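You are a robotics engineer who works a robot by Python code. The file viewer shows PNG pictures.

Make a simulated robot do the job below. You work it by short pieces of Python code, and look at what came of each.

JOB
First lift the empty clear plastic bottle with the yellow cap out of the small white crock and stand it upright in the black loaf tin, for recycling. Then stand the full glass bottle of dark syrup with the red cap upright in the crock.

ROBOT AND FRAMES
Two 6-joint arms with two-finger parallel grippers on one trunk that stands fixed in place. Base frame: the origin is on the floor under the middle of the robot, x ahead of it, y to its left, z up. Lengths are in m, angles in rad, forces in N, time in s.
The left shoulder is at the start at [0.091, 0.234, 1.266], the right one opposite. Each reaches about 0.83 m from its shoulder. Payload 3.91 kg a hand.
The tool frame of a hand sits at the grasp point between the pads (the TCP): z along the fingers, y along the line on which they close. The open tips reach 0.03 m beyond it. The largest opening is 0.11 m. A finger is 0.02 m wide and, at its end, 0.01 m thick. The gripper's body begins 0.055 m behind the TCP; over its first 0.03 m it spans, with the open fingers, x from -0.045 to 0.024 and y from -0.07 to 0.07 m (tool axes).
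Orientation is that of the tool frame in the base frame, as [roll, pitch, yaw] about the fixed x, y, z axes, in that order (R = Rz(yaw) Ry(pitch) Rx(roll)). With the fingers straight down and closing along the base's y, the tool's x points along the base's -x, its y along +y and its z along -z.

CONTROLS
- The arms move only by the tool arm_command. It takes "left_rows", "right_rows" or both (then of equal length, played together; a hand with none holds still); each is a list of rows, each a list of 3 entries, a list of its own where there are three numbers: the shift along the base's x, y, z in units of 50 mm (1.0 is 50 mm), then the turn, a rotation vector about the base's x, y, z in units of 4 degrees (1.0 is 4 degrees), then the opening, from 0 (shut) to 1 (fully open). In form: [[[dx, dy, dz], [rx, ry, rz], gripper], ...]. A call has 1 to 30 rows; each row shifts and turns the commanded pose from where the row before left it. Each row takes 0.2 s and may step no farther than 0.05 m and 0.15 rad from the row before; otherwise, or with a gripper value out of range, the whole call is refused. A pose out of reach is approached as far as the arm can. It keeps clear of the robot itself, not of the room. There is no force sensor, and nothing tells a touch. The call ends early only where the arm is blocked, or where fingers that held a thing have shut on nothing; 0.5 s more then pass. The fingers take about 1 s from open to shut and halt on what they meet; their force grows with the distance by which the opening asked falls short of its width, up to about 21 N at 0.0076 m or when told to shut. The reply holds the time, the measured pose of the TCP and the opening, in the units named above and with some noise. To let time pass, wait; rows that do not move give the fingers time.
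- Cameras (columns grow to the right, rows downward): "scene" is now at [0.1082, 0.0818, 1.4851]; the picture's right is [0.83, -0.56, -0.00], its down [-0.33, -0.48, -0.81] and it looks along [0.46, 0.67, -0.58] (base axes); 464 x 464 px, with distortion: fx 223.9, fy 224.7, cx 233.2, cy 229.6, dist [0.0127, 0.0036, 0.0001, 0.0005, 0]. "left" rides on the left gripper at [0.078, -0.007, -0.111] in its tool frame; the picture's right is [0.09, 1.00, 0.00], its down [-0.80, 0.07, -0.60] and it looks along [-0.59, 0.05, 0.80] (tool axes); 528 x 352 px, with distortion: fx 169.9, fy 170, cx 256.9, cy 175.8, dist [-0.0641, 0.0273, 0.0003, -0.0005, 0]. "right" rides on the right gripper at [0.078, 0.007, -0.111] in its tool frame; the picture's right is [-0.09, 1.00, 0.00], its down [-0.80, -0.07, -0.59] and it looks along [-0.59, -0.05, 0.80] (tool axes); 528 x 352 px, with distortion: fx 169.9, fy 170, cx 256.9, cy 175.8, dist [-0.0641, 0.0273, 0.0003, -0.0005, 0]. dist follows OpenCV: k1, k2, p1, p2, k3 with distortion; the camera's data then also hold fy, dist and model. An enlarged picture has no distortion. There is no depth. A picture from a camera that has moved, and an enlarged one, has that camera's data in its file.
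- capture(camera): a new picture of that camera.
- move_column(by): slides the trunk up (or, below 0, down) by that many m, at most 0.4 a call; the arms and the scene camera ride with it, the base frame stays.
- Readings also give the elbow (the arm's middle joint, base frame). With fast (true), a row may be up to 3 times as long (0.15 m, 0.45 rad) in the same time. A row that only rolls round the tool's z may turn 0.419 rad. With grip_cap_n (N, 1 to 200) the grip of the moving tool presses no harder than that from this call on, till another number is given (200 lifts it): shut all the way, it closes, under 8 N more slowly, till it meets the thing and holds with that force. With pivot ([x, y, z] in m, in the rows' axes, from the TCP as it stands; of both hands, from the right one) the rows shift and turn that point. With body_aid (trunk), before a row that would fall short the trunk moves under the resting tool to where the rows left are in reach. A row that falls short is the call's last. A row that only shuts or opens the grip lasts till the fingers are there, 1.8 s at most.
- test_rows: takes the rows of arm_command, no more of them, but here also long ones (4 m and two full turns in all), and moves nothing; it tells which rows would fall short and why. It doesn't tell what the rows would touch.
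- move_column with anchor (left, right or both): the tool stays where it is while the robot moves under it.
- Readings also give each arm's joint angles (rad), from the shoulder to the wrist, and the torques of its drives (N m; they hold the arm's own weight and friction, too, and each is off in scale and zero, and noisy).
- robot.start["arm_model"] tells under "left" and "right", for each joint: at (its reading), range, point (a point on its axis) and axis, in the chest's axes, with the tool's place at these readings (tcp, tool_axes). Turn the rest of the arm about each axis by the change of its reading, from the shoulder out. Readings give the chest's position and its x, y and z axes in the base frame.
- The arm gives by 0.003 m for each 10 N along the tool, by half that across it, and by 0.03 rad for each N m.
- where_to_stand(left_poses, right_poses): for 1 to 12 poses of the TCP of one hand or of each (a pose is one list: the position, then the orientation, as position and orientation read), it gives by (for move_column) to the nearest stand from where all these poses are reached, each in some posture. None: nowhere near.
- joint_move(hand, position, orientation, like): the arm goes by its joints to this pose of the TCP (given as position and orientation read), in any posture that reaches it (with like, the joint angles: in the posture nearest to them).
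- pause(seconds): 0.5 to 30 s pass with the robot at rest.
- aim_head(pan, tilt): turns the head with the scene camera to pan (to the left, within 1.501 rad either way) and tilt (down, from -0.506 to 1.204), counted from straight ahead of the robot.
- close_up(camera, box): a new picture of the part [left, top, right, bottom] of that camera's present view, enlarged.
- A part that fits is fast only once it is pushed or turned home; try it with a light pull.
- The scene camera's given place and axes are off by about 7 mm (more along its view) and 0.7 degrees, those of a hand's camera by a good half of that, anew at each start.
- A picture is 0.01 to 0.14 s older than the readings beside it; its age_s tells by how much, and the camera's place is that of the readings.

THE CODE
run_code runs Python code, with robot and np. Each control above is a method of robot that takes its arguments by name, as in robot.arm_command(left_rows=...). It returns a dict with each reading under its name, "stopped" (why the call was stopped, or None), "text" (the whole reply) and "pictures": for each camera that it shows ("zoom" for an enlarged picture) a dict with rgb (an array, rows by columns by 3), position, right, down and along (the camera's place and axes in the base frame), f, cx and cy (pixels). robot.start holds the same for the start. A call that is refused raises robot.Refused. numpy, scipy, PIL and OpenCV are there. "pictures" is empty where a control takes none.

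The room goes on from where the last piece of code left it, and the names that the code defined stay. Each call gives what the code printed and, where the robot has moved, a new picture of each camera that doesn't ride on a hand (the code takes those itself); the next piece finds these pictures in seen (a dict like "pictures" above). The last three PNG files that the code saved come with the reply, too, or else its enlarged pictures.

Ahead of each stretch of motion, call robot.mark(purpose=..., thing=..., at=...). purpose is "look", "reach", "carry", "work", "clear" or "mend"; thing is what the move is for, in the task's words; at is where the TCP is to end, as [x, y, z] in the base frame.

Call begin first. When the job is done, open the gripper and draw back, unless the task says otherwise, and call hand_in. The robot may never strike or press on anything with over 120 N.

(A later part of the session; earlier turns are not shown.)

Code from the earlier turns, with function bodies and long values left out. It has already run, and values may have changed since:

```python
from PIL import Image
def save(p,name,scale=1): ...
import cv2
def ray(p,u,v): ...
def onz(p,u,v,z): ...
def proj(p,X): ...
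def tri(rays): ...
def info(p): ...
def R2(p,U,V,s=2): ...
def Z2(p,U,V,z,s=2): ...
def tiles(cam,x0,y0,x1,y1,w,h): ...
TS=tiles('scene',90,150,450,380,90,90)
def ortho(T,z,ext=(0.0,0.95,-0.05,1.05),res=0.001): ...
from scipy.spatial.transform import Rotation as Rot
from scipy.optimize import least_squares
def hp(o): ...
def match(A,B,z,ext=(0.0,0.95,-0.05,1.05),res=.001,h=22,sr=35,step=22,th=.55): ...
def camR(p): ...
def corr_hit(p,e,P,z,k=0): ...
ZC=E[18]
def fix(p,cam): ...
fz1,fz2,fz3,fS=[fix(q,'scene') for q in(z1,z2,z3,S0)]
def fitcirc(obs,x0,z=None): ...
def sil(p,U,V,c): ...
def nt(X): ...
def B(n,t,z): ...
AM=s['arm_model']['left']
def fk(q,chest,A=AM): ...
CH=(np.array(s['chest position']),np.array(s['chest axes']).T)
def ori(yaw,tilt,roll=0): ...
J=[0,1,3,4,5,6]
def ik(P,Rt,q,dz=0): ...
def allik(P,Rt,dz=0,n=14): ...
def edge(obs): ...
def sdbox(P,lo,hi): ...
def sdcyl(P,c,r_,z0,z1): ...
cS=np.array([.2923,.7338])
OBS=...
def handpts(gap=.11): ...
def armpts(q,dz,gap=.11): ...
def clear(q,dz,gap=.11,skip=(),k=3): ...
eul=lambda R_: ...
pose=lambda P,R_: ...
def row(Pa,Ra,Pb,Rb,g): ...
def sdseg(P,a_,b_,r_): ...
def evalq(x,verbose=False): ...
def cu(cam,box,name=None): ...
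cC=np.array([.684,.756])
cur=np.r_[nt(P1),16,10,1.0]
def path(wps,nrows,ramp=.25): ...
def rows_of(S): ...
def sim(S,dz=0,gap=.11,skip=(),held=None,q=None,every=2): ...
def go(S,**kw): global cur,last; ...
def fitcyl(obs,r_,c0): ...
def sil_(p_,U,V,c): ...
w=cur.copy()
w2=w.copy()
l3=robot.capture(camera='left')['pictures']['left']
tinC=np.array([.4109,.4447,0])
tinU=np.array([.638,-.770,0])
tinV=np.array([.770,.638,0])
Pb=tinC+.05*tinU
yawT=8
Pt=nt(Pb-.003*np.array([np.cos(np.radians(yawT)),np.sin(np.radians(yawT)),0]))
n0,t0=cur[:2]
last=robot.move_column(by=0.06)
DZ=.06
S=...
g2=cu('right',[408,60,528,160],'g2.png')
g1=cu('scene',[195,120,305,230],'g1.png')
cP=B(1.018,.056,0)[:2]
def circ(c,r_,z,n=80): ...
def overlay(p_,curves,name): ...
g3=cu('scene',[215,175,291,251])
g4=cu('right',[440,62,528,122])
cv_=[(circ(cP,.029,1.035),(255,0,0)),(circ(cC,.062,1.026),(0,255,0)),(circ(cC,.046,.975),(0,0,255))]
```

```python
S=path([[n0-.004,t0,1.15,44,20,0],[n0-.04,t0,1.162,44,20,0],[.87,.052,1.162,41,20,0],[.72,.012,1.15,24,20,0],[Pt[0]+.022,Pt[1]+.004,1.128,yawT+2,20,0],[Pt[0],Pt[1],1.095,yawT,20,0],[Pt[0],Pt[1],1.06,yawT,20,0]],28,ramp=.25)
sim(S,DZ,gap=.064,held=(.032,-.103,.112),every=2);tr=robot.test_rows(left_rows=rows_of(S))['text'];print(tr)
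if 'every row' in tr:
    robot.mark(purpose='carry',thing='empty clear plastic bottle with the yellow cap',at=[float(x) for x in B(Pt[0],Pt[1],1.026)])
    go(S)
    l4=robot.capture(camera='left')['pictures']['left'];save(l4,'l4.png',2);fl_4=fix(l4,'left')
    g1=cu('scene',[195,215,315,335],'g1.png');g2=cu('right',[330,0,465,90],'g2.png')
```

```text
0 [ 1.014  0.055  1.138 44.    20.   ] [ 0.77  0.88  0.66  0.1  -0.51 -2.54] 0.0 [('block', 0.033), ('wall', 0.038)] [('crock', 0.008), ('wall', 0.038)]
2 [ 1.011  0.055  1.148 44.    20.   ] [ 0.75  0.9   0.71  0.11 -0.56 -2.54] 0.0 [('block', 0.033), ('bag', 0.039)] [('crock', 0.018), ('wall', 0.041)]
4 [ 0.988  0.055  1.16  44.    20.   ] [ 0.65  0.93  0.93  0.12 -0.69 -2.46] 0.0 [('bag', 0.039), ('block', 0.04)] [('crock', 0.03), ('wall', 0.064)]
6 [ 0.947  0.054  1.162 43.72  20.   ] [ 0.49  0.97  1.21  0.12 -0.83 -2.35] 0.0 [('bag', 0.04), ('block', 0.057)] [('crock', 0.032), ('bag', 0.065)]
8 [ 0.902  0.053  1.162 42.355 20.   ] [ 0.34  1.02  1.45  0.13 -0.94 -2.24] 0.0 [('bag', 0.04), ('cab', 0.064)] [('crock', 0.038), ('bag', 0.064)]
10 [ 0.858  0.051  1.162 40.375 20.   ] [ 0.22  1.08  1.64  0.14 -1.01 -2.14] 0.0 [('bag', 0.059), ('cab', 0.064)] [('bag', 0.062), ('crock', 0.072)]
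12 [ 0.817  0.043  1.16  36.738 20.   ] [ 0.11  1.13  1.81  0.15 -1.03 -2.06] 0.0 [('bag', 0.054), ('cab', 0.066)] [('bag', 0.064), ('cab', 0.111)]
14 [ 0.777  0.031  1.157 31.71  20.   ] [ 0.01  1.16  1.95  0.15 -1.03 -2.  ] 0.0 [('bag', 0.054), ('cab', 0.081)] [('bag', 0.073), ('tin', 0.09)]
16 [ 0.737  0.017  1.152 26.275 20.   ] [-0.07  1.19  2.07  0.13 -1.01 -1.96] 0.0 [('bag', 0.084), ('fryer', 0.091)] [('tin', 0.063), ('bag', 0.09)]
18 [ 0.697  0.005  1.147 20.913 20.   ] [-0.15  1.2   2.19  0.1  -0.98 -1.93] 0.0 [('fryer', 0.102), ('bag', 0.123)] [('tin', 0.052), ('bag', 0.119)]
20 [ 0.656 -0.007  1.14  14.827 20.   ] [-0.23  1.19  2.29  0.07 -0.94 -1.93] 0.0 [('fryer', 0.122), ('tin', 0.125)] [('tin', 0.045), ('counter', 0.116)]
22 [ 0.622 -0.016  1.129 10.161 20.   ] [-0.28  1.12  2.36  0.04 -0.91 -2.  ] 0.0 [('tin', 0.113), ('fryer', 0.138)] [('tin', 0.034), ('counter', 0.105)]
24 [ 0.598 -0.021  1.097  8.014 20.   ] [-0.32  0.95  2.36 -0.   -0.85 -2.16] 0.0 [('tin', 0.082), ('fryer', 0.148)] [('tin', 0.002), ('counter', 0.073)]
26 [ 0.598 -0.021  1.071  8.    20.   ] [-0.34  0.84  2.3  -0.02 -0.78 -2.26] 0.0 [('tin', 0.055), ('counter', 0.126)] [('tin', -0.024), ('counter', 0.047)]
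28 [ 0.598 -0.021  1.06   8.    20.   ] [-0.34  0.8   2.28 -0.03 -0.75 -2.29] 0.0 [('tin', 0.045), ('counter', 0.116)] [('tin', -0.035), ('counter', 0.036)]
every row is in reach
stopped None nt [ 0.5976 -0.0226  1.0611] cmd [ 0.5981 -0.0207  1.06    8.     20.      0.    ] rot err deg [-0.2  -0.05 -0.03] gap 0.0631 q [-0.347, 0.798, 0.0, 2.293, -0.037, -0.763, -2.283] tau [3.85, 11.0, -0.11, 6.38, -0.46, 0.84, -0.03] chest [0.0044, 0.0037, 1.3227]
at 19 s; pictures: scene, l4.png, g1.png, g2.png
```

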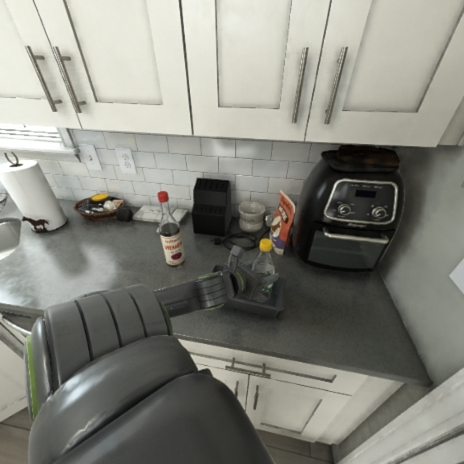

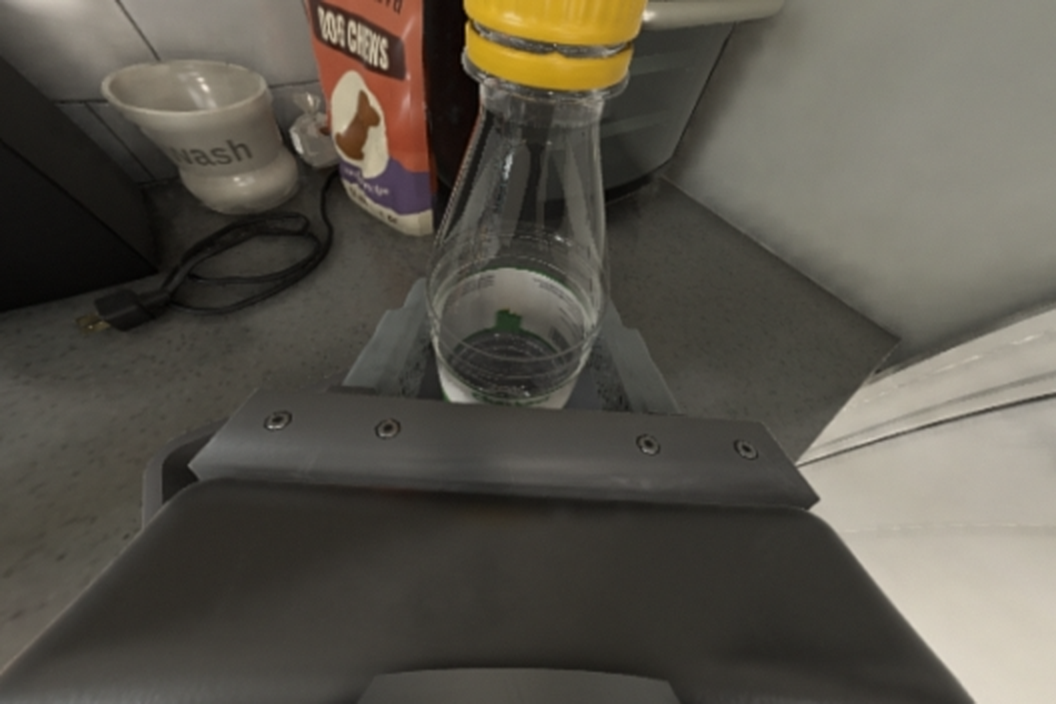

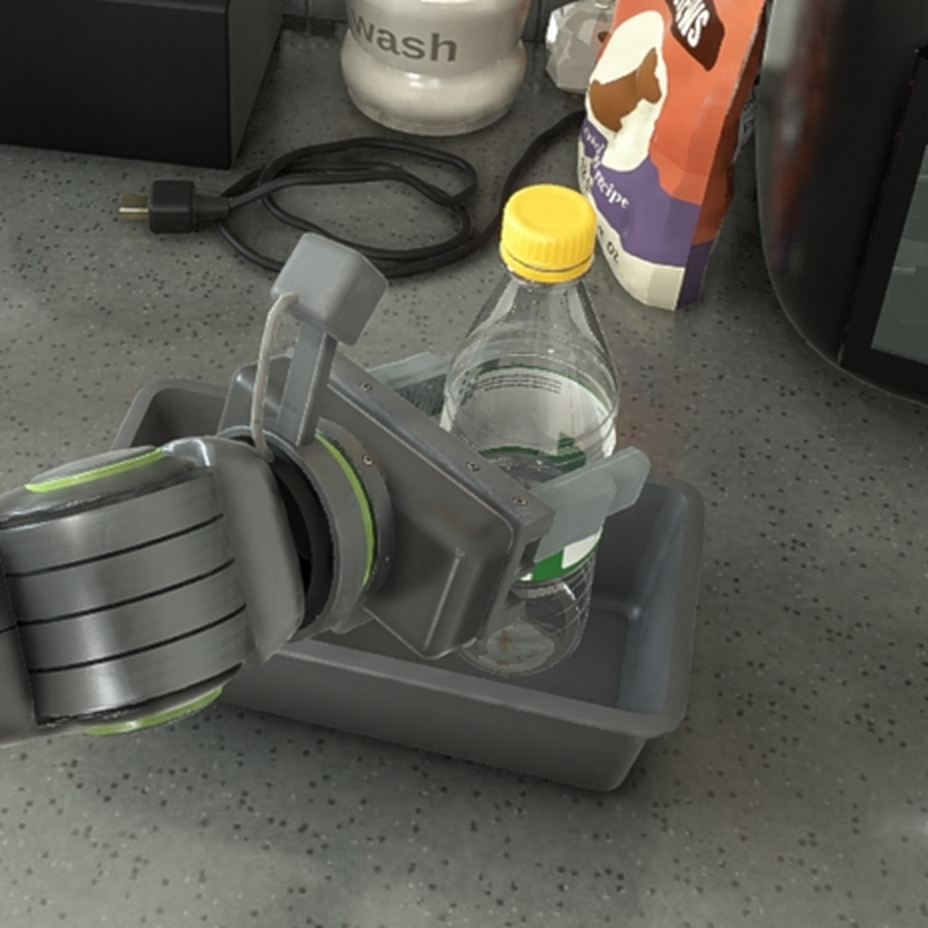

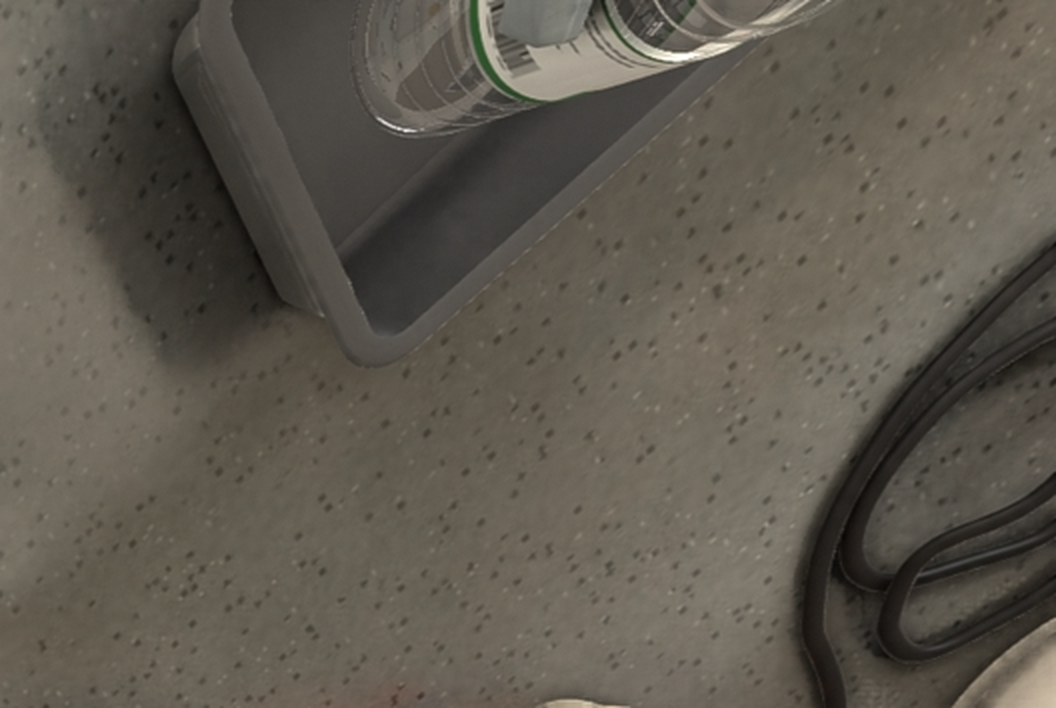

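```python
TS2=[fix(t_,'scene') for t_ in tiles('scene',90,170,440,380,90,90)]
TL2=[fix(t_,'left') for t_ in tiles('left',0,70,470,310,150,100)]
TR2=[fix(t_,'right') for t_ in tiles('right',220,0,528,170,120,80)]
OS2,OL2,OR2=[ortho(T_,0.92) for T_ in(TS2,TL2,TR2)]
OS1=ortho([fix(t_,'scene') for t_ in TS],.92)
for nm,A_,B_,pa,pb in[('S2-L2',OS2,OL2,TS2[0],TL2[0]),('S2-R2',OS2,OR2,TS2[0],TR2[0]),('R2-L2',OR2,OL2,TR2[0],TL2[0]),('S1-L2',OS1,OL2,fix(TS[0],'scene'),TL2[0])]:
    M=match(A_,B_,.92,sr=18,th=.5);d=M[:,3:5]-M[:,:2]
    k=np.linalg.norm(d-np.median(d,0),axis=1)<.008;M=M[k];d=d[k]
    # scale between the views gives the height below the second camera
    A=np.zeros((2*len(M),4));X=M[:,3:5]-M[:,3:5].mean(0);A[0::2]=np.c_[X[:,0],-X[:,1],np.ones(len(M)),np.zeros(len(M))];A[1::2]=np.c_[X[:,1],X[:,0],np.zeros(len(M)),np.ones(len(M))]
    co=np.linalg.lstsq(A,M[:,:2].ravel(),rcond=None)[0]
    print(nm,len(M),np.median(d,0),'scale',co[0],'z',pb['position'][2]-(pb['position'][2]-.92)*co[0])
obs=[(g2,352,55),(g2,362,100),(g2,385,128),(g1,470,658),(g1,515,677),(g1,555,668)]
cP=np.array(last['left_position'][:2])+[.003,0]
so=least_squares(lambda x:[np.linalg.norm(Z2(p_,U,V,x[2])[:2]-x[:2])-.029 for p_,U,V in obs]+list(.1*(x[:2]-cP)),np.r_[cP,.96]);print('base',so.x,so.fun,cP, 'in tin',(so.x-tinC)@tinU,(so.x-tinC)@tinV)
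print('floor corner',Z2(g1,632,615,.924),'floor edge r',[(Z2(g2,U,V,.923)-tinC)@tinV for U,V in[(340,243),(440,153)]],'floor edge s',[(Z2(fz3,U,V,.923)-tinC)@tinV for U,V in[(740,531),(260,428)]],[(Z2(fz3,U,V,.923)-tinC)@tinU for U,V in[(742,570)]])
print('rim corner',tri([R2(g1,684,491),R2(g2,382,336)]))
k1=cu('left',[35,15,175,112],'k1.png');k2=cu('scene',[215,180,290,255],'k2.png');k3=cu('right',[428,55,528,125],'k3.png')
```

```text
S2-L2 131 [0.0044 0.0003] scale 0.9946084624269436 z 0.9213782571923544
S2-R2 187 [-0.0017 -0.0007] scale 0.9992842485228104 z 0.9204327484220702
R2-L2 125 [0.0059 0.001 ] scale 0.9941976934038735 z 0.9214832634828182
S1-L2 156 [0.004  0.0004] scale 0.9948746928235718 z 0.9213101998053839
base [0.4436 0.4003 0.962 ] [-0.0005 -0.0004  0.0004 -0.0006  0.0008  0.0001 -0.     -0.0004] [0.4439 0.4041] in tin 0.05499744794528162 -0.0031390597073130667
floor corner [0.5082 0.3917 0.924 ] floor edge r [np.float64(0.03995562728798592), np.float64(0.040798695370957455)] floor edge s [np.float64(0.039093182372169785), np.float64(0.03991385576337369)] [np.float64(0.10207158432805351)]
rim corner (array([0.524 , 0.3885, 0.9951]), [0.0011009784125514156, 0.0011009784125513475])
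at 19 s; pictures: k1.png, k2.png, k3.png
```

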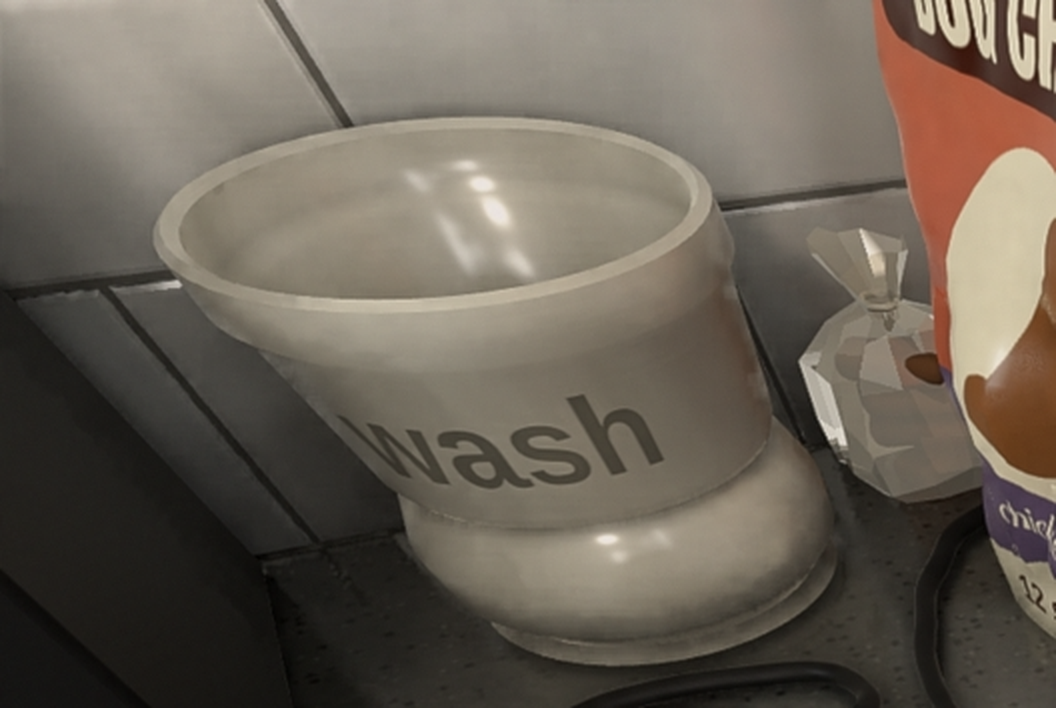

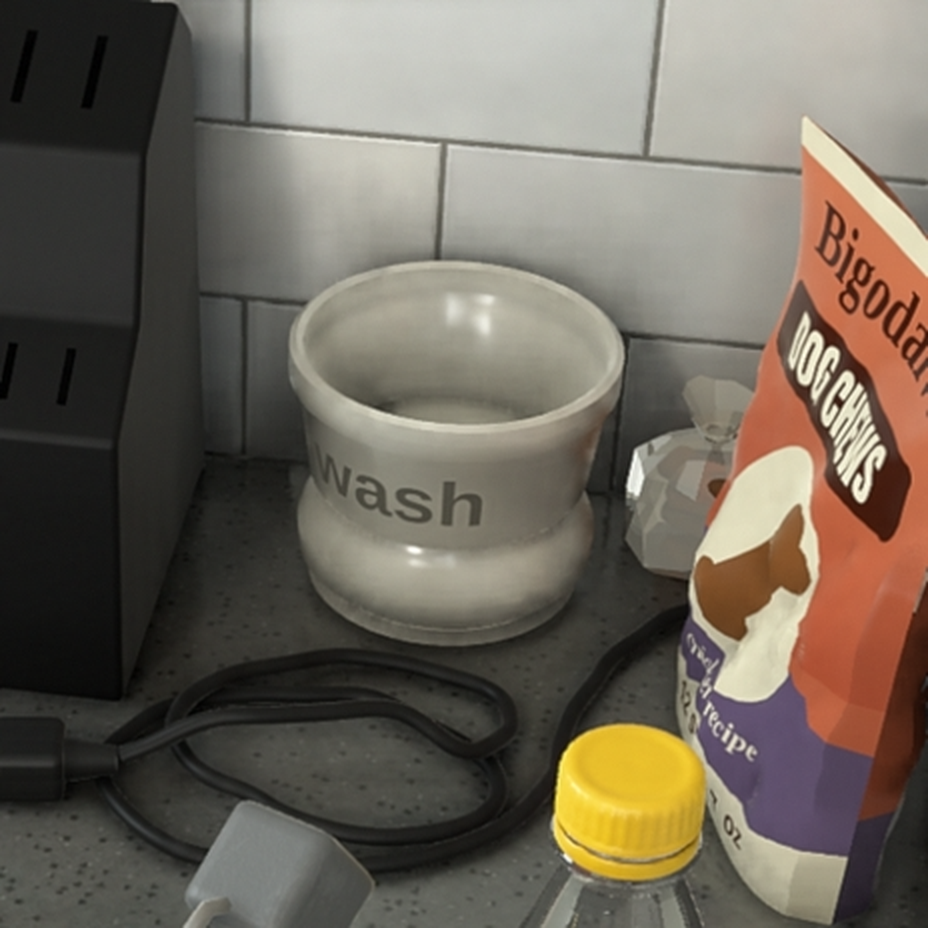

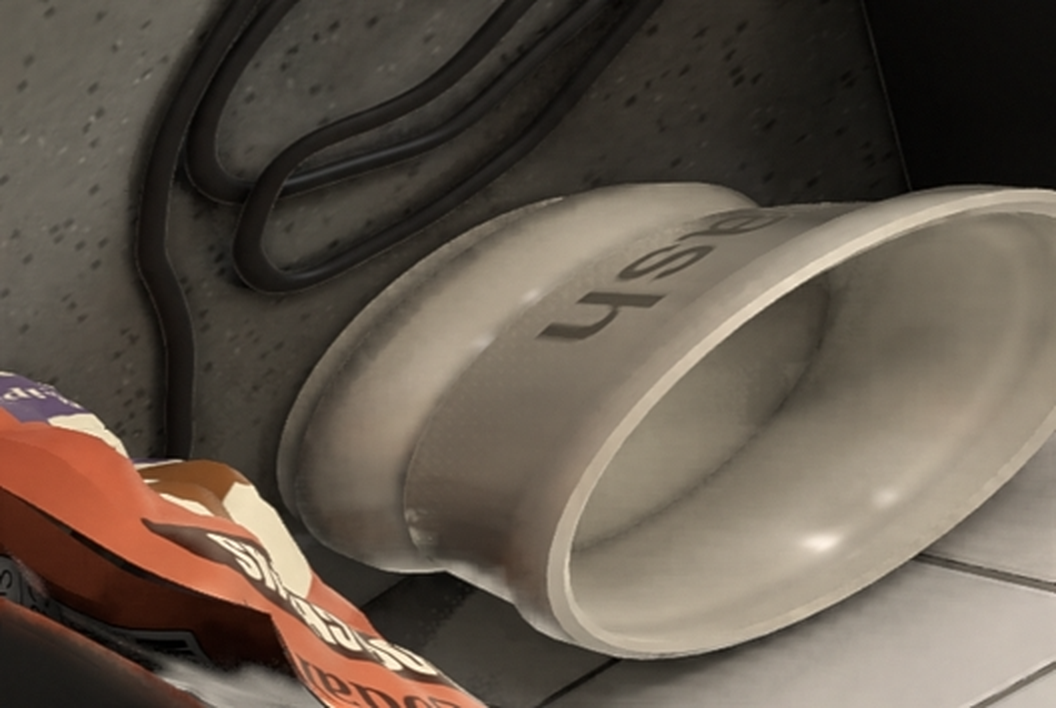

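```python
sh=nt(.002*tinV-.002*tinU)
S=path([[cur[0]+sh[0],cur[1]+sh[1],1.024,yawT,20,0]],6,ramp=.5)
S[:,2]=cur[2]+(1.024-cur[2])*np.array([0,.2,.48,.72,.88,.97,1])
robot.mark(purpose='carry',thing='empty clear plastic bottle with the yellow cap',at=[float(x) for x in B(*S[-1,:3])])
go(S)
l5=robot.capture(camera='left')['pictures']['left'];save(l5,'l5.png',2)
g1=cu('scene',[205,235,305,335],'g1.png');g2=cu('right',[330,0,435,70],'g2.png')
```

```text
stopped None nt [ 0.599  -0.0199  1.0309] cmd [ 0.6002 -0.0189  1.024   8.     20.      0.    ] rot err deg [-0.06 -0.6  -0.33] gap 0.0631 q [-0.365, 0.7, 0.0, 2.203, -0.066, -0.644, -2.356] tau [-3.29, 7.89, -0.05, 1.29, 0.31, -1.01, 0.03] chest [0.0022, 0.0018, 1.3225]
at 21 s; pictures: scene, l5.png, g1.png, g2.png
```

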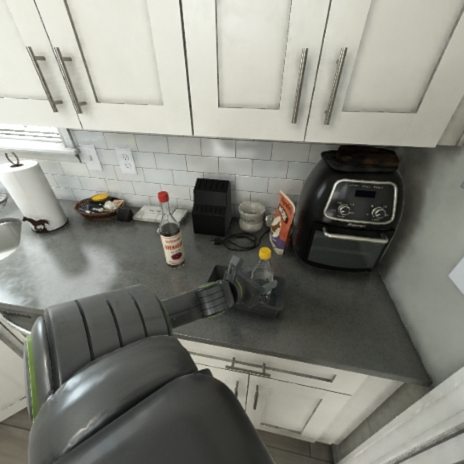

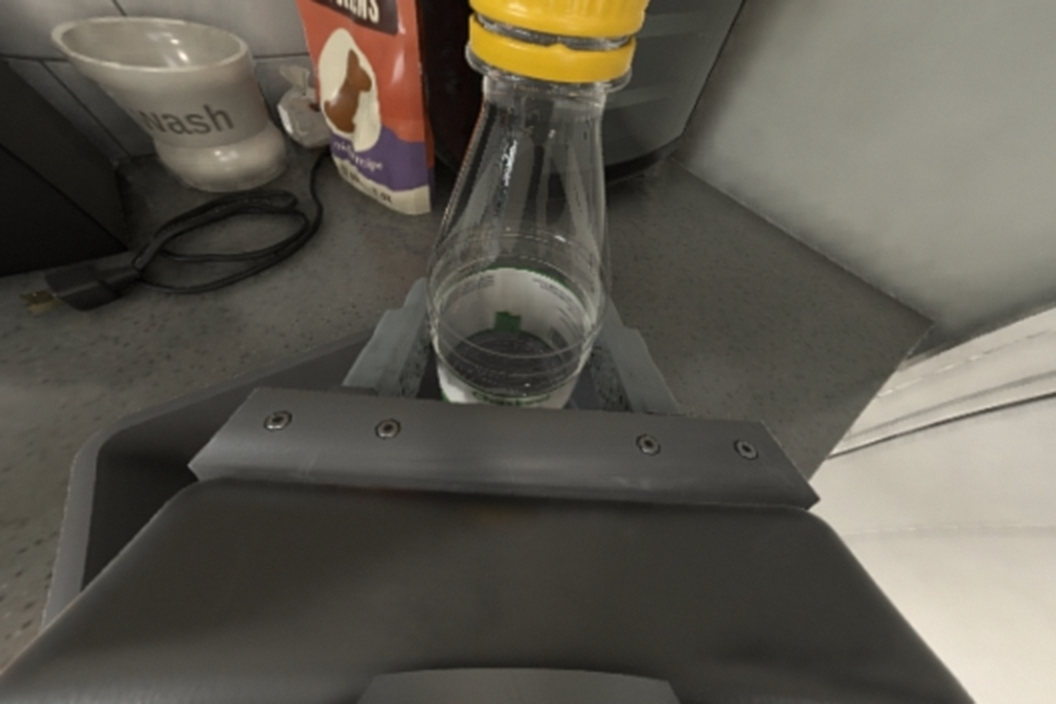

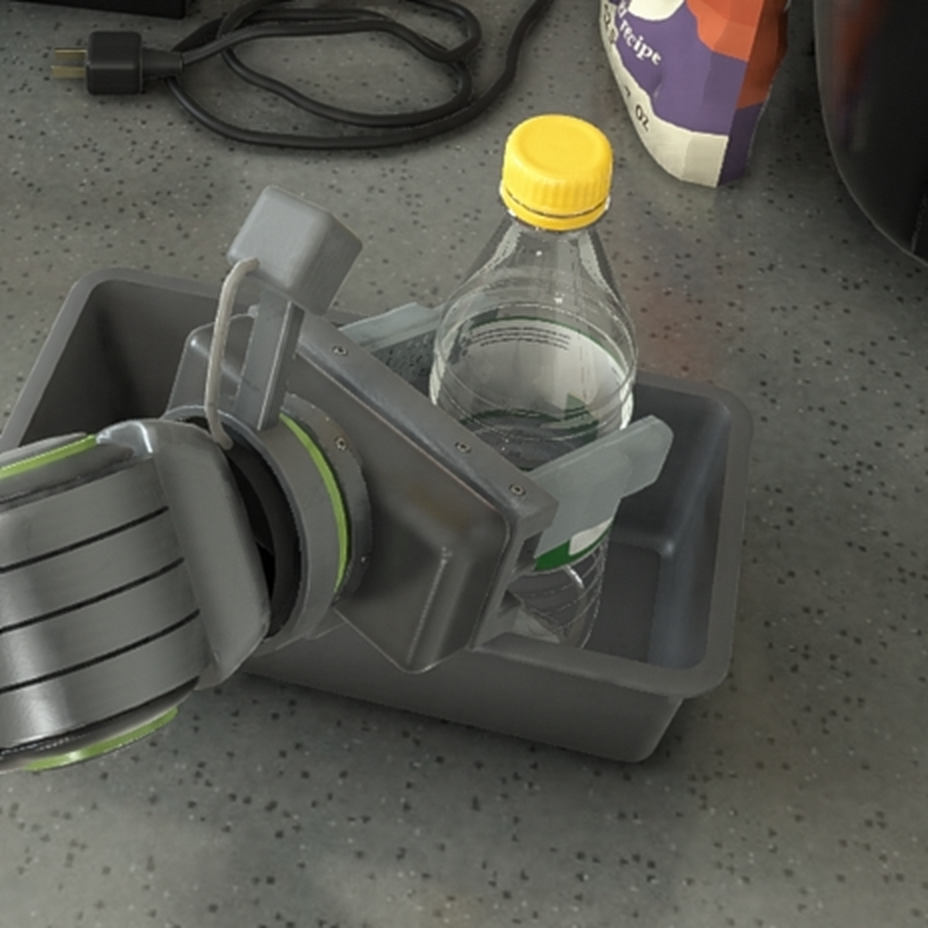

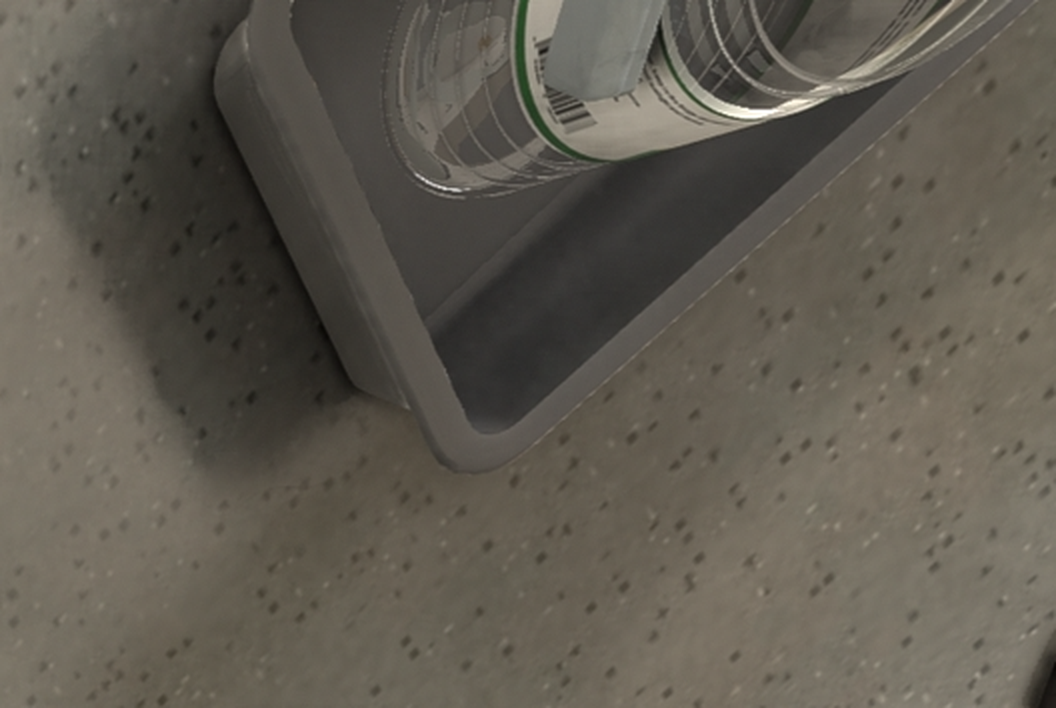

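```python
def axes(q,dz):
    Rm=np.eye(3);out=[]
    for i in range(7):
        ax=np.array(AM['axis'][i]);out.append(CH[1]@Rm@ax)
        if i!=2: Rm=Rm@Rot.from_rotvec(ax/np.linalg.norm(ax)*(q[i]-AM['at'][i])).as_matrix()
    return np.array(out)
q=np.array(last['left_joint angles']);p_,R_,pts=fk(q,(CH[0]+[0,0,DZ],CH[1]));ax=axes(q,DZ)
dt=np.array(last['left_joint torques'])-np.array([3.85,11.0,-0.11,6.38,-0.46,0.84,-0.03]);w_=1/np.array([1,1,1,.6,.08,.08,.05])
for nm,X in[('base',p_+[.003,0,-.105]),('body',p_+R_@[-.045,0,-.06]),('body R',p_+R_@[-.045,.05,-.06]),('body L',p_+R_@[-.045,-.05,-.06])]:
    A=-np.cross(ax,X-pts);F=np.linalg.lstsq((A*w_[:,None])[J],(dt*w_)[J],rcond=None)[0];print(nm,F,(A@F-dt)[J])
cP=np.array(last['left_position'][:2])+[.003,0]
lb=[(g2,518,40),(g2,530,110),(g2,580,156),(g1,545,570),(g1,580,558),(g1,605,535)]
so=least_squares(lambda x:[np.linalg.norm(Z2(p_,U,V,x[2])[:2]-x[:2])-.032 for p_,U,V in lb]+list(.1*(x[:2]-cP)),np.r_[cP,.96]);print('label bottom',so.x)
obs=[(g2,386,100),(g2,400,160),(g2,440,195),(g1,590,640),(g1,580,648)]
so=least_squares(lambda x:[np.linalg.norm(Z2(p_,U,V,x[2])[:2]-x[:2])-.029 for p_,U,V in obs]+list(.3*(x[:2]-cP+[0,.003])),np.r_[cP,.96]);print('base',so.x)
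print('rim corner',tri([R2(g1,728,405),R2(g2,485,433)]))
```

```text
base [ 0.5191 -0.5421 12.9163] [ 2.3511  1.598   0.1885  0.148   0.029  -0.125 ]
body [ 7.2129 -0.3403 16.2387] [ 0.0029  0.9644 -0.0577  0.1086  0.0593 -0.1212]
body R [-0.6066  7.6389 19.6539] [ 2.3204  0.1473  0.6935 -0.038   0.8069 -0.6551]
body L [ 6.6369 -6.0662 10.7528] [ 1.3258  2.1618  0.1786 -0.26   -0.0214  0.2299]
label bottom [0.4419 0.4046 0.9901]
base [0.4447 0.4013 0.937 ]
rim corner (array([0.5238, 0.3891, 0.9949]), [8.899808294561284e-05, 8.899808294573343e-05])
at 21 s; pictures: none, as the robot has not moved
```

```python
w=cur.copy();w[2]+=.006;w2=w.copy();w2[5]=1.0
robot.mark(purpose='clear',thing='empty clear plastic bottle with the yellow cap',at=[float(x) for x in B(*w[:3])])
go(np.array([cur,w,w2]))
l6=robot.capture(camera='left')['pictures']['left'];save(l6,'l6.png',2);fl_6=fix(l6,'left')
g1=cu('scene',[205,235,305,335],'g1.png');g2=cu('right',[330,0,435,70],'g2.png')
```

```text
stopped None nt [ 0.6007 -0.0204  1.0314] cmd [ 0.6002 -0.0189  1.03    8.     20.      1.    ] rot err deg [-0.26  0.06 -0.08] gap 0.11 q [-0.363, 0.71, 0.0, 2.211, -0.054, -0.667, -2.354] tau [1.73, 11.13, -0.07, 6.94, -0.38, 0.84, -0.01] chest [0.0036, 0.0037, 1.3227]
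at 22 s; pictures: scene, l6.png, g1.png, g2.png
```

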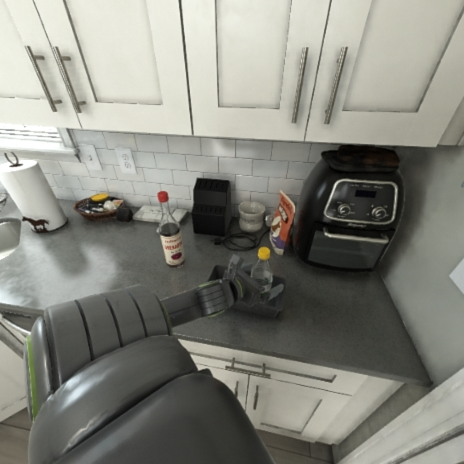

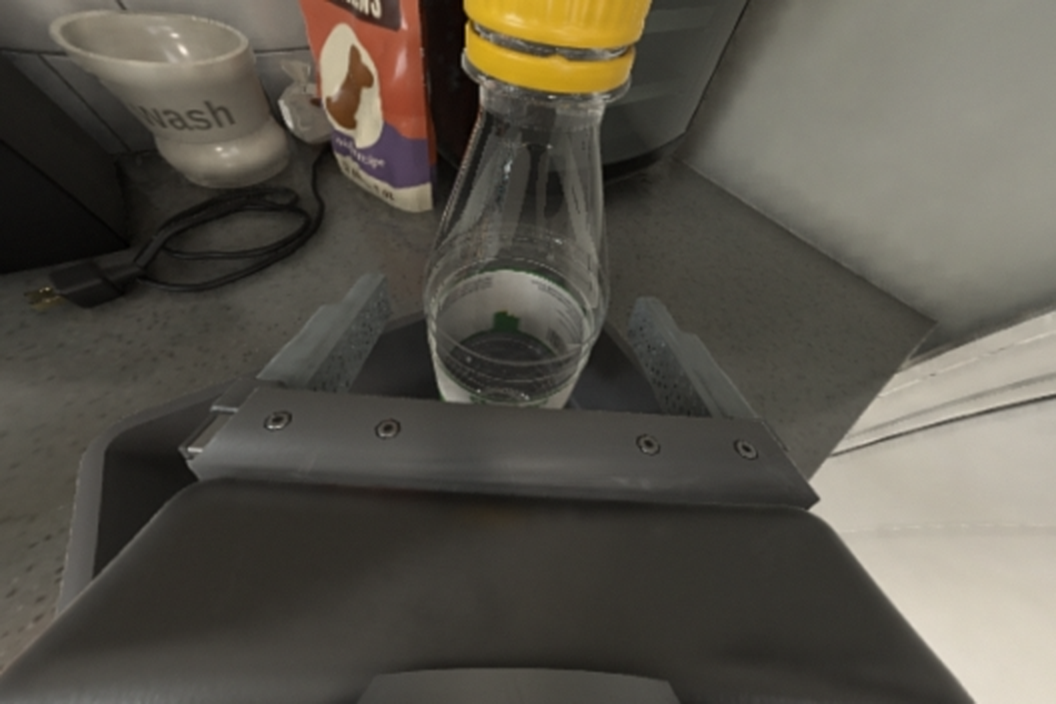

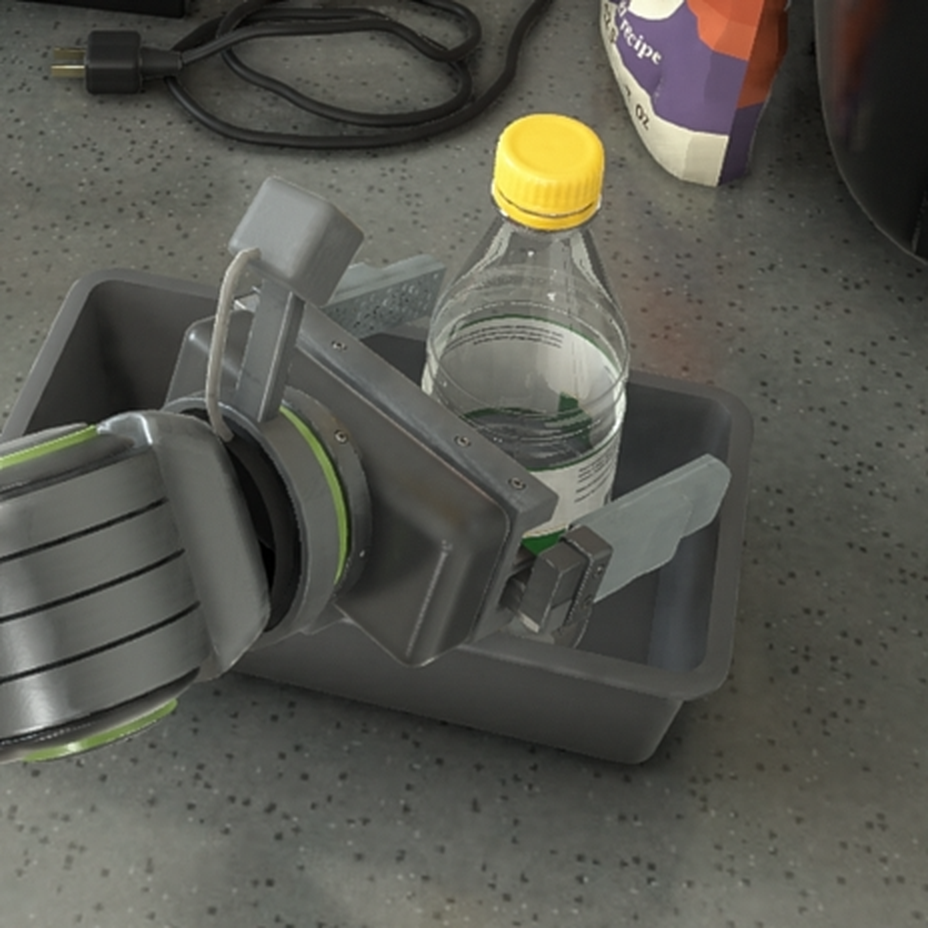

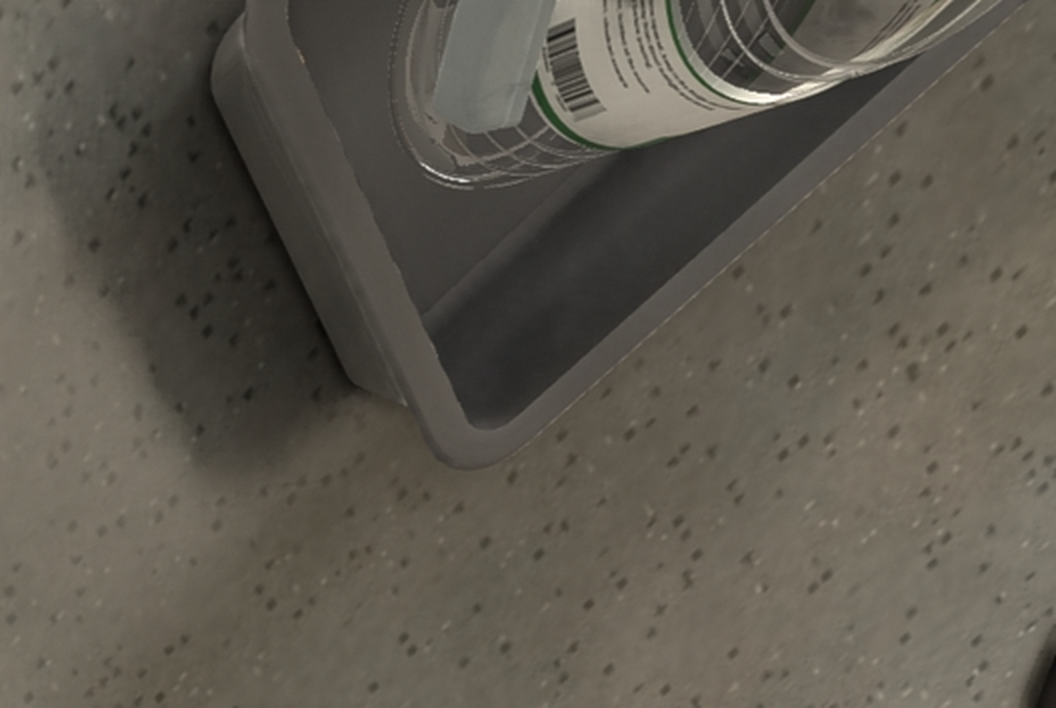

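```python
cP=fitcyl([(fl_6,466,48,1),(fl_6,634,64,-1)],.0155,np.array([.44,.41]));print('plastic',cP,nt(np.r_[cP,0]))
OBS['plastic']=lambda P:np.minimum.reduce([sdcyl(P,cP,.033,.9,1.075),sdcyl(P,cP,.025,.9,1.1),sdcyl(P,cP,.017,.9,1.145)])
def W(x,y,z,yaw,tilt,g): return list(nt(np.array([x,y,z])))+[yaw,tilt,g]
def u_(a_): return np.array([np.cos(np.radians(a_)),np.sin(np.radians(a_))])
Pc=B(*cur[:3]);yS=78;tS=17;G=cS-.004*u_(yS)
wps=[W(*(Pc[:2]-.035*u_(8)),1.046,8,20,1),W(*(Pc[:2]-.072*u_(8)+.006*u_(98)),1.058,11,20,1),W(.343,.46,1.064,30,19,1),W(.305,.535,1.064,54,18,1),W(*(G-.125*u_(yS)+.008*u_(yS-90)),1.061,72,tS,1),W(*(G-.08*u_(yS)),1.058,yS-1,tS,1)]
S=path(wps,22,ramp=.25)
sim(S,DZ,every=1)
rest=[[[float(x) for x in np.r_[.02*u_(yS),0]/.05],[0,0,0],1]]*4+[[[0,0,.5],[0,0,0],1]]*2
print(robot.test_rows(left_rows=rows_of(S)+rest)['text'])
print(max(np.linalg.norm(r_[1])*4 for r_ in rows_of(S)))
```

```text
plastic [0.4414 0.4107] [ 0.6027 -0.0183  0.    ]
0 [ 0.6   -0.019  1.03   8.    20.   ] [-0.36  0.71  2.2  -0.05 -0.66 -2.36] 0.0 [('plastic', 0.012), ('tin', 0.015)] 
1 [ 0.598 -0.017  1.032  8.    20.   ] [-0.37  0.72  2.21 -0.06 -0.66 -2.35] 0.0 [('plastic', 0.015), ('tin', 0.016)] 
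2 [ 0.59  -0.012  1.036  8.    20.   ] [-0.39  0.74  2.24 -0.07 -0.67 -2.31] 0.0 [('plastic', 0.02), ('tin', 0.021)] 
3 [ 0.578 -0.003  1.043  8.    20.   ] [-0.44  0.77  2.29 -0.11 -0.68 -2.25] 0.0 [('plastic', 0.02), ('tin', 0.027)] 
4 [ 0.563  0.009  1.05   8.334 20.   ] [-0.5   0.81  2.34 -0.17 -0.69 -2.17] 0.0 [('plastic', 0.023), ('tin', 0.035)] 
5 [ 0.547  0.025  1.057 10.363 20.   ] [-0.58  0.83  2.4  -0.26 -0.73 -2.07] 0.0 [('plastic', 0.031), ('tin', 0.042)] 
6 [ 0.548  0.041  1.06  13.584 19.923] [-0.61  0.86  2.42 -0.33 -0.78 -1.97] 0.0 [('plastic', 0.024), ('tin', 0.045)] 
7 [ 0.553  0.056  1.062 18.684 19.647] [-0.62  0.87  2.43 -0.39 -0.86 -1.9 ] 0.0 [('plastic', 0.013), ('tin', 0.047)] 
8 [ 0.561  0.071  1.064 24.592 19.293] [-0.62  0.86  2.43 -0.42 -0.95 -1.85] 0.0 [('plastic', 0.006), ('tin', 0.048)] 
9 [ 0.567  0.086  1.064 30.134 18.994] [-0.61  0.86  2.43 -0.45 -1.04 -1.8 ] 0.0 [('plastic', 0.007), ('tin', 0.049)] 
10 [ 0.573  0.102  1.064 35.15  18.775] [-0.61  0.86  2.42 -0.48 -1.11 -1.76] 0.0 [('plastic', 0.019), ('tin', 0.05)] 
11 [ 0.578  0.118  1.064 40.153 18.574] [-0.61  0.87  2.41 -0.49 -1.19 -1.71] 0.0 [('plastic', 0.036), ('tin', 0.049)] 
12 [ 0.583  0.135  1.064 45.094 18.382] [-0.6   0.89  2.4  -0.5  -1.27 -1.67] 0.0 [('tin', 0.048), ('plastic', 0.05)] 
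13 [ 0.588  0.151  1.064 49.927 18.184] [-0.6   0.91  2.38 -0.49 -1.34 -1.62] 0.0 [('tin', 0.046), ('plastic', 0.065)] 
14 [ 0.594  0.168  1.064 54.61  17.97 ] [-0.6   0.94  2.36 -0.48 -1.42 -1.56] 0.0 [('tin', 0.046), ('plastic', 0.08)] 
15 [ 0.599  0.186  1.064 59.379 17.683] [-0.59  0.97  2.34 -0.47 -1.48 -1.51] 0.0 [('tin', 0.046), ('syrup', 0.088)] 
16 [ 0.605  0.204  1.063 64.119 17.364] [-0.59  1.01  2.31 -0.44 -1.55 -1.45] 0.0 [('tin', 0.044), ('syrup', 0.081)] 
17 [ 0.612  0.222  1.062 68.458 17.106] [-0.59  1.05  2.27 -0.4  -1.6  -1.39] 0.0 [('tin', 0.043), ('syrup', 0.073)] 
18 [ 0.62   0.238  1.061 71.898 17.   ] [-0.6   1.09  2.23 -0.36 -1.62 -1.33] 0.0 [('tin', 0.042), ('syrup', 0.065)] 
19 [ 0.631  0.252  1.06  74.291 17.   ] [-0.6   1.14  2.18 -0.31 -1.63 -1.27] 0.0 [('tin', 0.041), ('syrup', 0.055)] 
20 [ 0.643  0.262  1.059 75.867 17.   ] [-0.59  1.17  2.14 -0.27 -1.61 -1.24] 0.0 [('tin', 0.04), ('syrup', 0.046)] 
21 [ 0.651  0.268  1.058 76.73  17.   ] [-0.58  1.19  2.1  -0.25 -1.6  -1.22] 0.0 [('syrup', 0.04), ('tin', 0.041)] 
22 [ 0.654  0.27   1.058 77.    17.   ] [-0.58  1.19  2.09 -0.24 -1.6  -1.21] 0.0 [('syrup', 0.038), ('tin', 0.042)] 
every row is in reach
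5.91815752302794
at 22 s; pictures: scene
```

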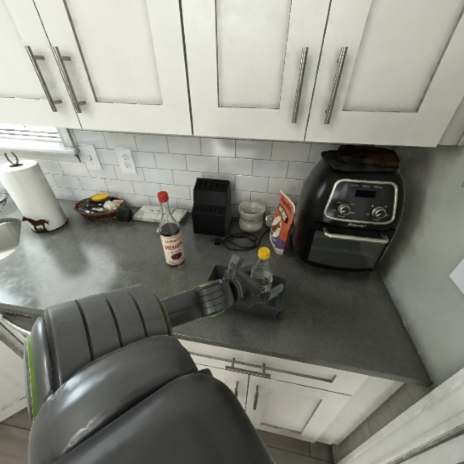

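```python
wps=[W(*(Pc[:2]-.035*u_(8)),1.045,8,20,1),W(*(Pc[:2]-.08*u_(8)+.005*u_(98)),1.054,9,20,1),W(.338,.425,1.057,16,19.5,1),W(.315,.47,1.058,30,19,1),W(.292,.54,1.059,53,18,1),W(*(G-.125*u_(yS)+.005*u_(yS-90)),1.059,72,tS,1),W(*(G-.08*u_(yS)),1.058,yS-1,tS,1)]
S=path(wps,24,ramp=.25)
sim(S,DZ,every=1)
q=np.array(last['left_joint angles']);mn=1
for w in S[2:]:
    q,e,_=ik(B(*w[:3]),ori(*w[3:5]),q,DZ);mn=min(mn,clear(q,DZ)[0][1])
tr=robot.test_rows(left_rows=rows_of(S)+rest)['text'];print(tr,mn)
if 'every row' in tr and mn>.017:
    robot.mark(purpose='reach',thing='full glass bottle of dark syrup with the red cap',at=[float(G[0]),float(G[1]),1.058])
    go(S)
    l7=robot.capture(camera='left')['pictures']['left'];save(l7,'l7.png',2);fl_7=fix(l7,'left')
```

```text
0 [ 0.6   -0.019  1.03   8.    20.   ] [-0.36  0.71  2.2  -0.05 -0.66 -2.36] 0.0 [('plastic', 0.012), ('tin', 0.015)] 
1 [ 0.598 -0.017  1.031  8.    20.   ] [-0.36  0.72  2.21 -0.05 -0.66 -2.35] 0.0 [('plastic', 0.015), ('tin', 0.016)] 
2 [ 0.592 -0.013  1.035  8.    20.   ] [-0.39  0.74  2.23 -0.07 -0.67 -2.32] 0.0 [('tin', 0.02), ('plastic', 0.02)] 
3 [ 0.581 -0.005  1.041  8.    20.   ] [-0.43  0.76  2.27 -0.1  -0.68 -2.27] 0.0 [('plastic', 0.02), ('tin', 0.026)] 
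4 [ 0.568  0.005  1.046  8.017 20.   ] [-0.49  0.79  2.32 -0.15 -0.68 -2.2 ] 0.0 [('plastic', 0.021), ('tin', 0.031)] 
5 [ 0.548  0.019  1.051  8.36  20.   ] [-0.57  0.82  2.38 -0.23 -0.68 -2.12] 0.0 [('plastic', 0.03), ('tin', 0.036)] 
6 [ 0.539  0.035  1.054  9.18  19.994] [-0.64  0.87  2.41 -0.32 -0.68 -1.99] 0.0 [('plastic', 0.037), ('tin', 0.039)] 
7 [ 0.539  0.053  1.056 13.019 19.699] [-0.68  0.89  2.42 -0.42 -0.73 -1.87] 0.0 [('plastic', 0.033), ('tin', 0.042)] 
8 [ 0.54   0.071  1.057 17.615 19.425] [-0.72  0.89  2.43 -0.48 -0.79 -1.79] 0.0 [('plastic', 0.032), ('tin', 0.045)] 
9 [ 0.544  0.087  1.058 22.081 19.262] [-0.73  0.9   2.43 -0.53 -0.86 -1.73] 0.0 [('plastic', 0.031), ('tin', 0.046)] 
10 [ 0.55   0.102  1.058 26.713 19.116] [-0.74  0.92  2.43 -0.55 -0.94 -1.67] 0.0 [('plastic', 0.032), ('tin', 0.047)] 
11 [ 0.556  0.117  1.058 31.394 18.945] [-0.74  0.93  2.42 -0.56 -1.01 -1.63] 0.0 [('plastic', 0.039), ('tin', 0.047)] 
12 [ 0.562  0.131  1.058 36.187 18.751] [-0.73  0.93  2.41 -0.56 -1.09 -1.59] 0.0 [('tin', 0.047), ('plastic', 0.05)] 
13 [ 0.569  0.145  1.059 41.067 18.544] [-0.72  0.94  2.4  -0.55 -1.17 -1.57] 0.0 [('tin', 0.048), ('plastic', 0.063)] 
14 [ 0.577  0.158  1.059 45.951 18.328] [-0.7   0.95  2.39 -0.54 -1.25 -1.54] 0.0 [('tin', 0.045), ('plastic', 0.075)] 
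15 [ 0.584  0.172  1.059 50.754 18.106] [-0.68  0.96  2.37 -0.52 -1.33 -1.51] 0.0 [('tin', 0.042), ('plastic', 0.086)] 
16 [ 0.591  0.186  1.059 55.49  17.869] [-0.66  0.98  2.35 -0.5  -1.4  -1.47] 0.0 [('tin', 0.041), ('syrup', 0.092)] 
17 [ 0.597  0.201  1.059 60.464 17.566] [-0.64  1.    2.32 -0.47 -1.48 -1.44] 0.0 [('tin', 0.041), ('syrup', 0.085)] 
18 [ 0.604  0.216  1.059 65.314 17.266] [-0.62  1.03  2.29 -0.44 -1.54 -1.4 ] 0.0 [('tin', 0.04), ('syrup', 0.079)] 
19 [ 0.612  0.231  1.059 69.552 17.054] [-0.61  1.06  2.26 -0.4  -1.6  -1.35] 0.0 [('tin', 0.04), ('syrup', 0.072)] 
20 [ 0.621  0.244  1.059 72.617 17.   ] [-0.61  1.1   2.22 -0.35 -1.62 -1.3 ] 0.0 [('tin', 0.04), ('syrup', 0.064)] 
21 [ 0.633  0.255  1.059 74.718 17.   ] [-0.6   1.14  2.17 -0.3  -1.62 -1.26] 0.0 [('tin', 0.04), ('syrup', 0.054)] 
22 [ 0.644  0.263  1.058 76.064 17.   ] [-0.59  1.17  2.13 -0.27 -1.61 -1.23] 0.0 [('tin', 0.04), ('syrup', 0.045)] 
23 [ 0.651  0.268  1.058 76.78  17.   ] [-0.58  1.19  2.1  -0.24 -1.6  -1.22] 0.0 [('syrup', 0.04), ('tin', 0.041)] 
24 [ 0.654  0.27   1.058 77.    17.   ] [-0.58  1.19  2.09 -0.24 -1.6  -1.21] 0.0 [('syrup', 0.038), ('tin', 0.042)] 
every row is in reach 0.02
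stopped None nt [0.6532 0.2708 1.0589] cmd [ 0.6536  0.2701  1.058  77.     17.      1.    ] rot err deg [-0.24  0.01 -0.02] gap 0.11 q [-0.602, 1.213, 0.0, 2.112, -0.229, -1.607, -1.19] tau [1.03, 14.05, -0.26, 2.71, -0.89, -0.36, 0.01] chest [0.0038, 0.0037, 1.3225]
at 27 s; pictures: scene, l7.png
```

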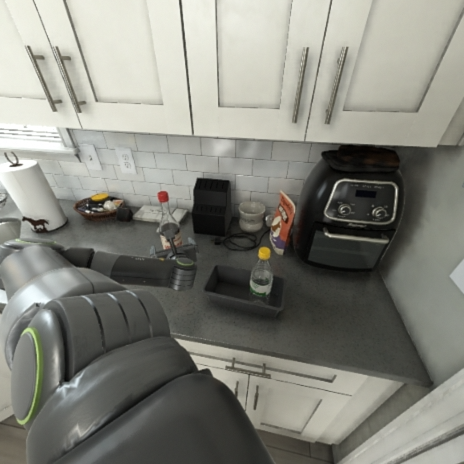

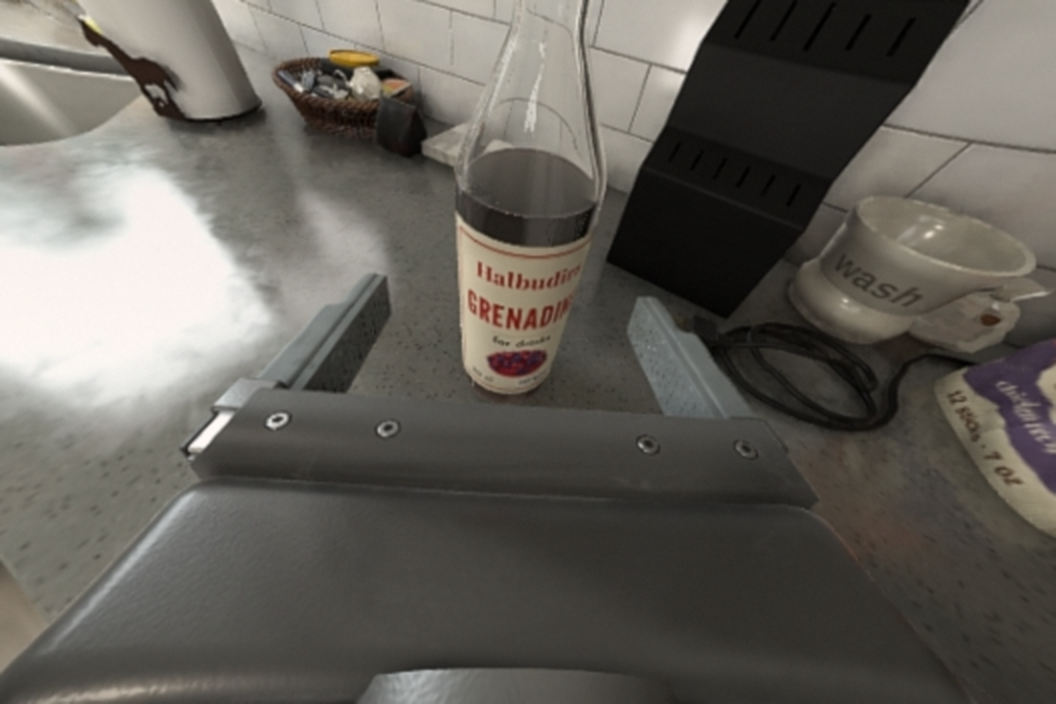

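```python
m1=cu('left',[160,62,370,202])
print('base',fitcirc([(fl_7,470,378),(fl_7,485,390),(fl_7,507,394),(fl_7,530,391),(fl_7,546,379)],[.29,.73,.036],ZC))
liq=[(fl_7,463,183),(fl_7,485,156),(fl_7,525,148),(fl_7,570,163),(fl_7,596,195),(fl_7,570,215),(fl_7,525,217),(fl_7,482,204)]
print(fitcirc(liq,[.29,.73,.035],1.083))
c1=fitcyl([(fl_7,457,215,1),(fl_7,594,232,-1),(fl_7,463,360,1),(fl_7,553,368,-1)],.0367,cS);print(c1)
overlay(m1,[(circ(cS,.0367,z_),(0,255,0)) for z_ in(.923,1.0,1.06,1.083)],'m1.png')
```

```text
base (array([0.2989, 0.7432, 0.0423]), np.float64(0.0006330004623902527))
(array([0.298 , 0.7384, 0.0351]), np.float64(0.0026775657867252195))
[0.295  0.7255]
at 27 s; pictures: m1.png
```

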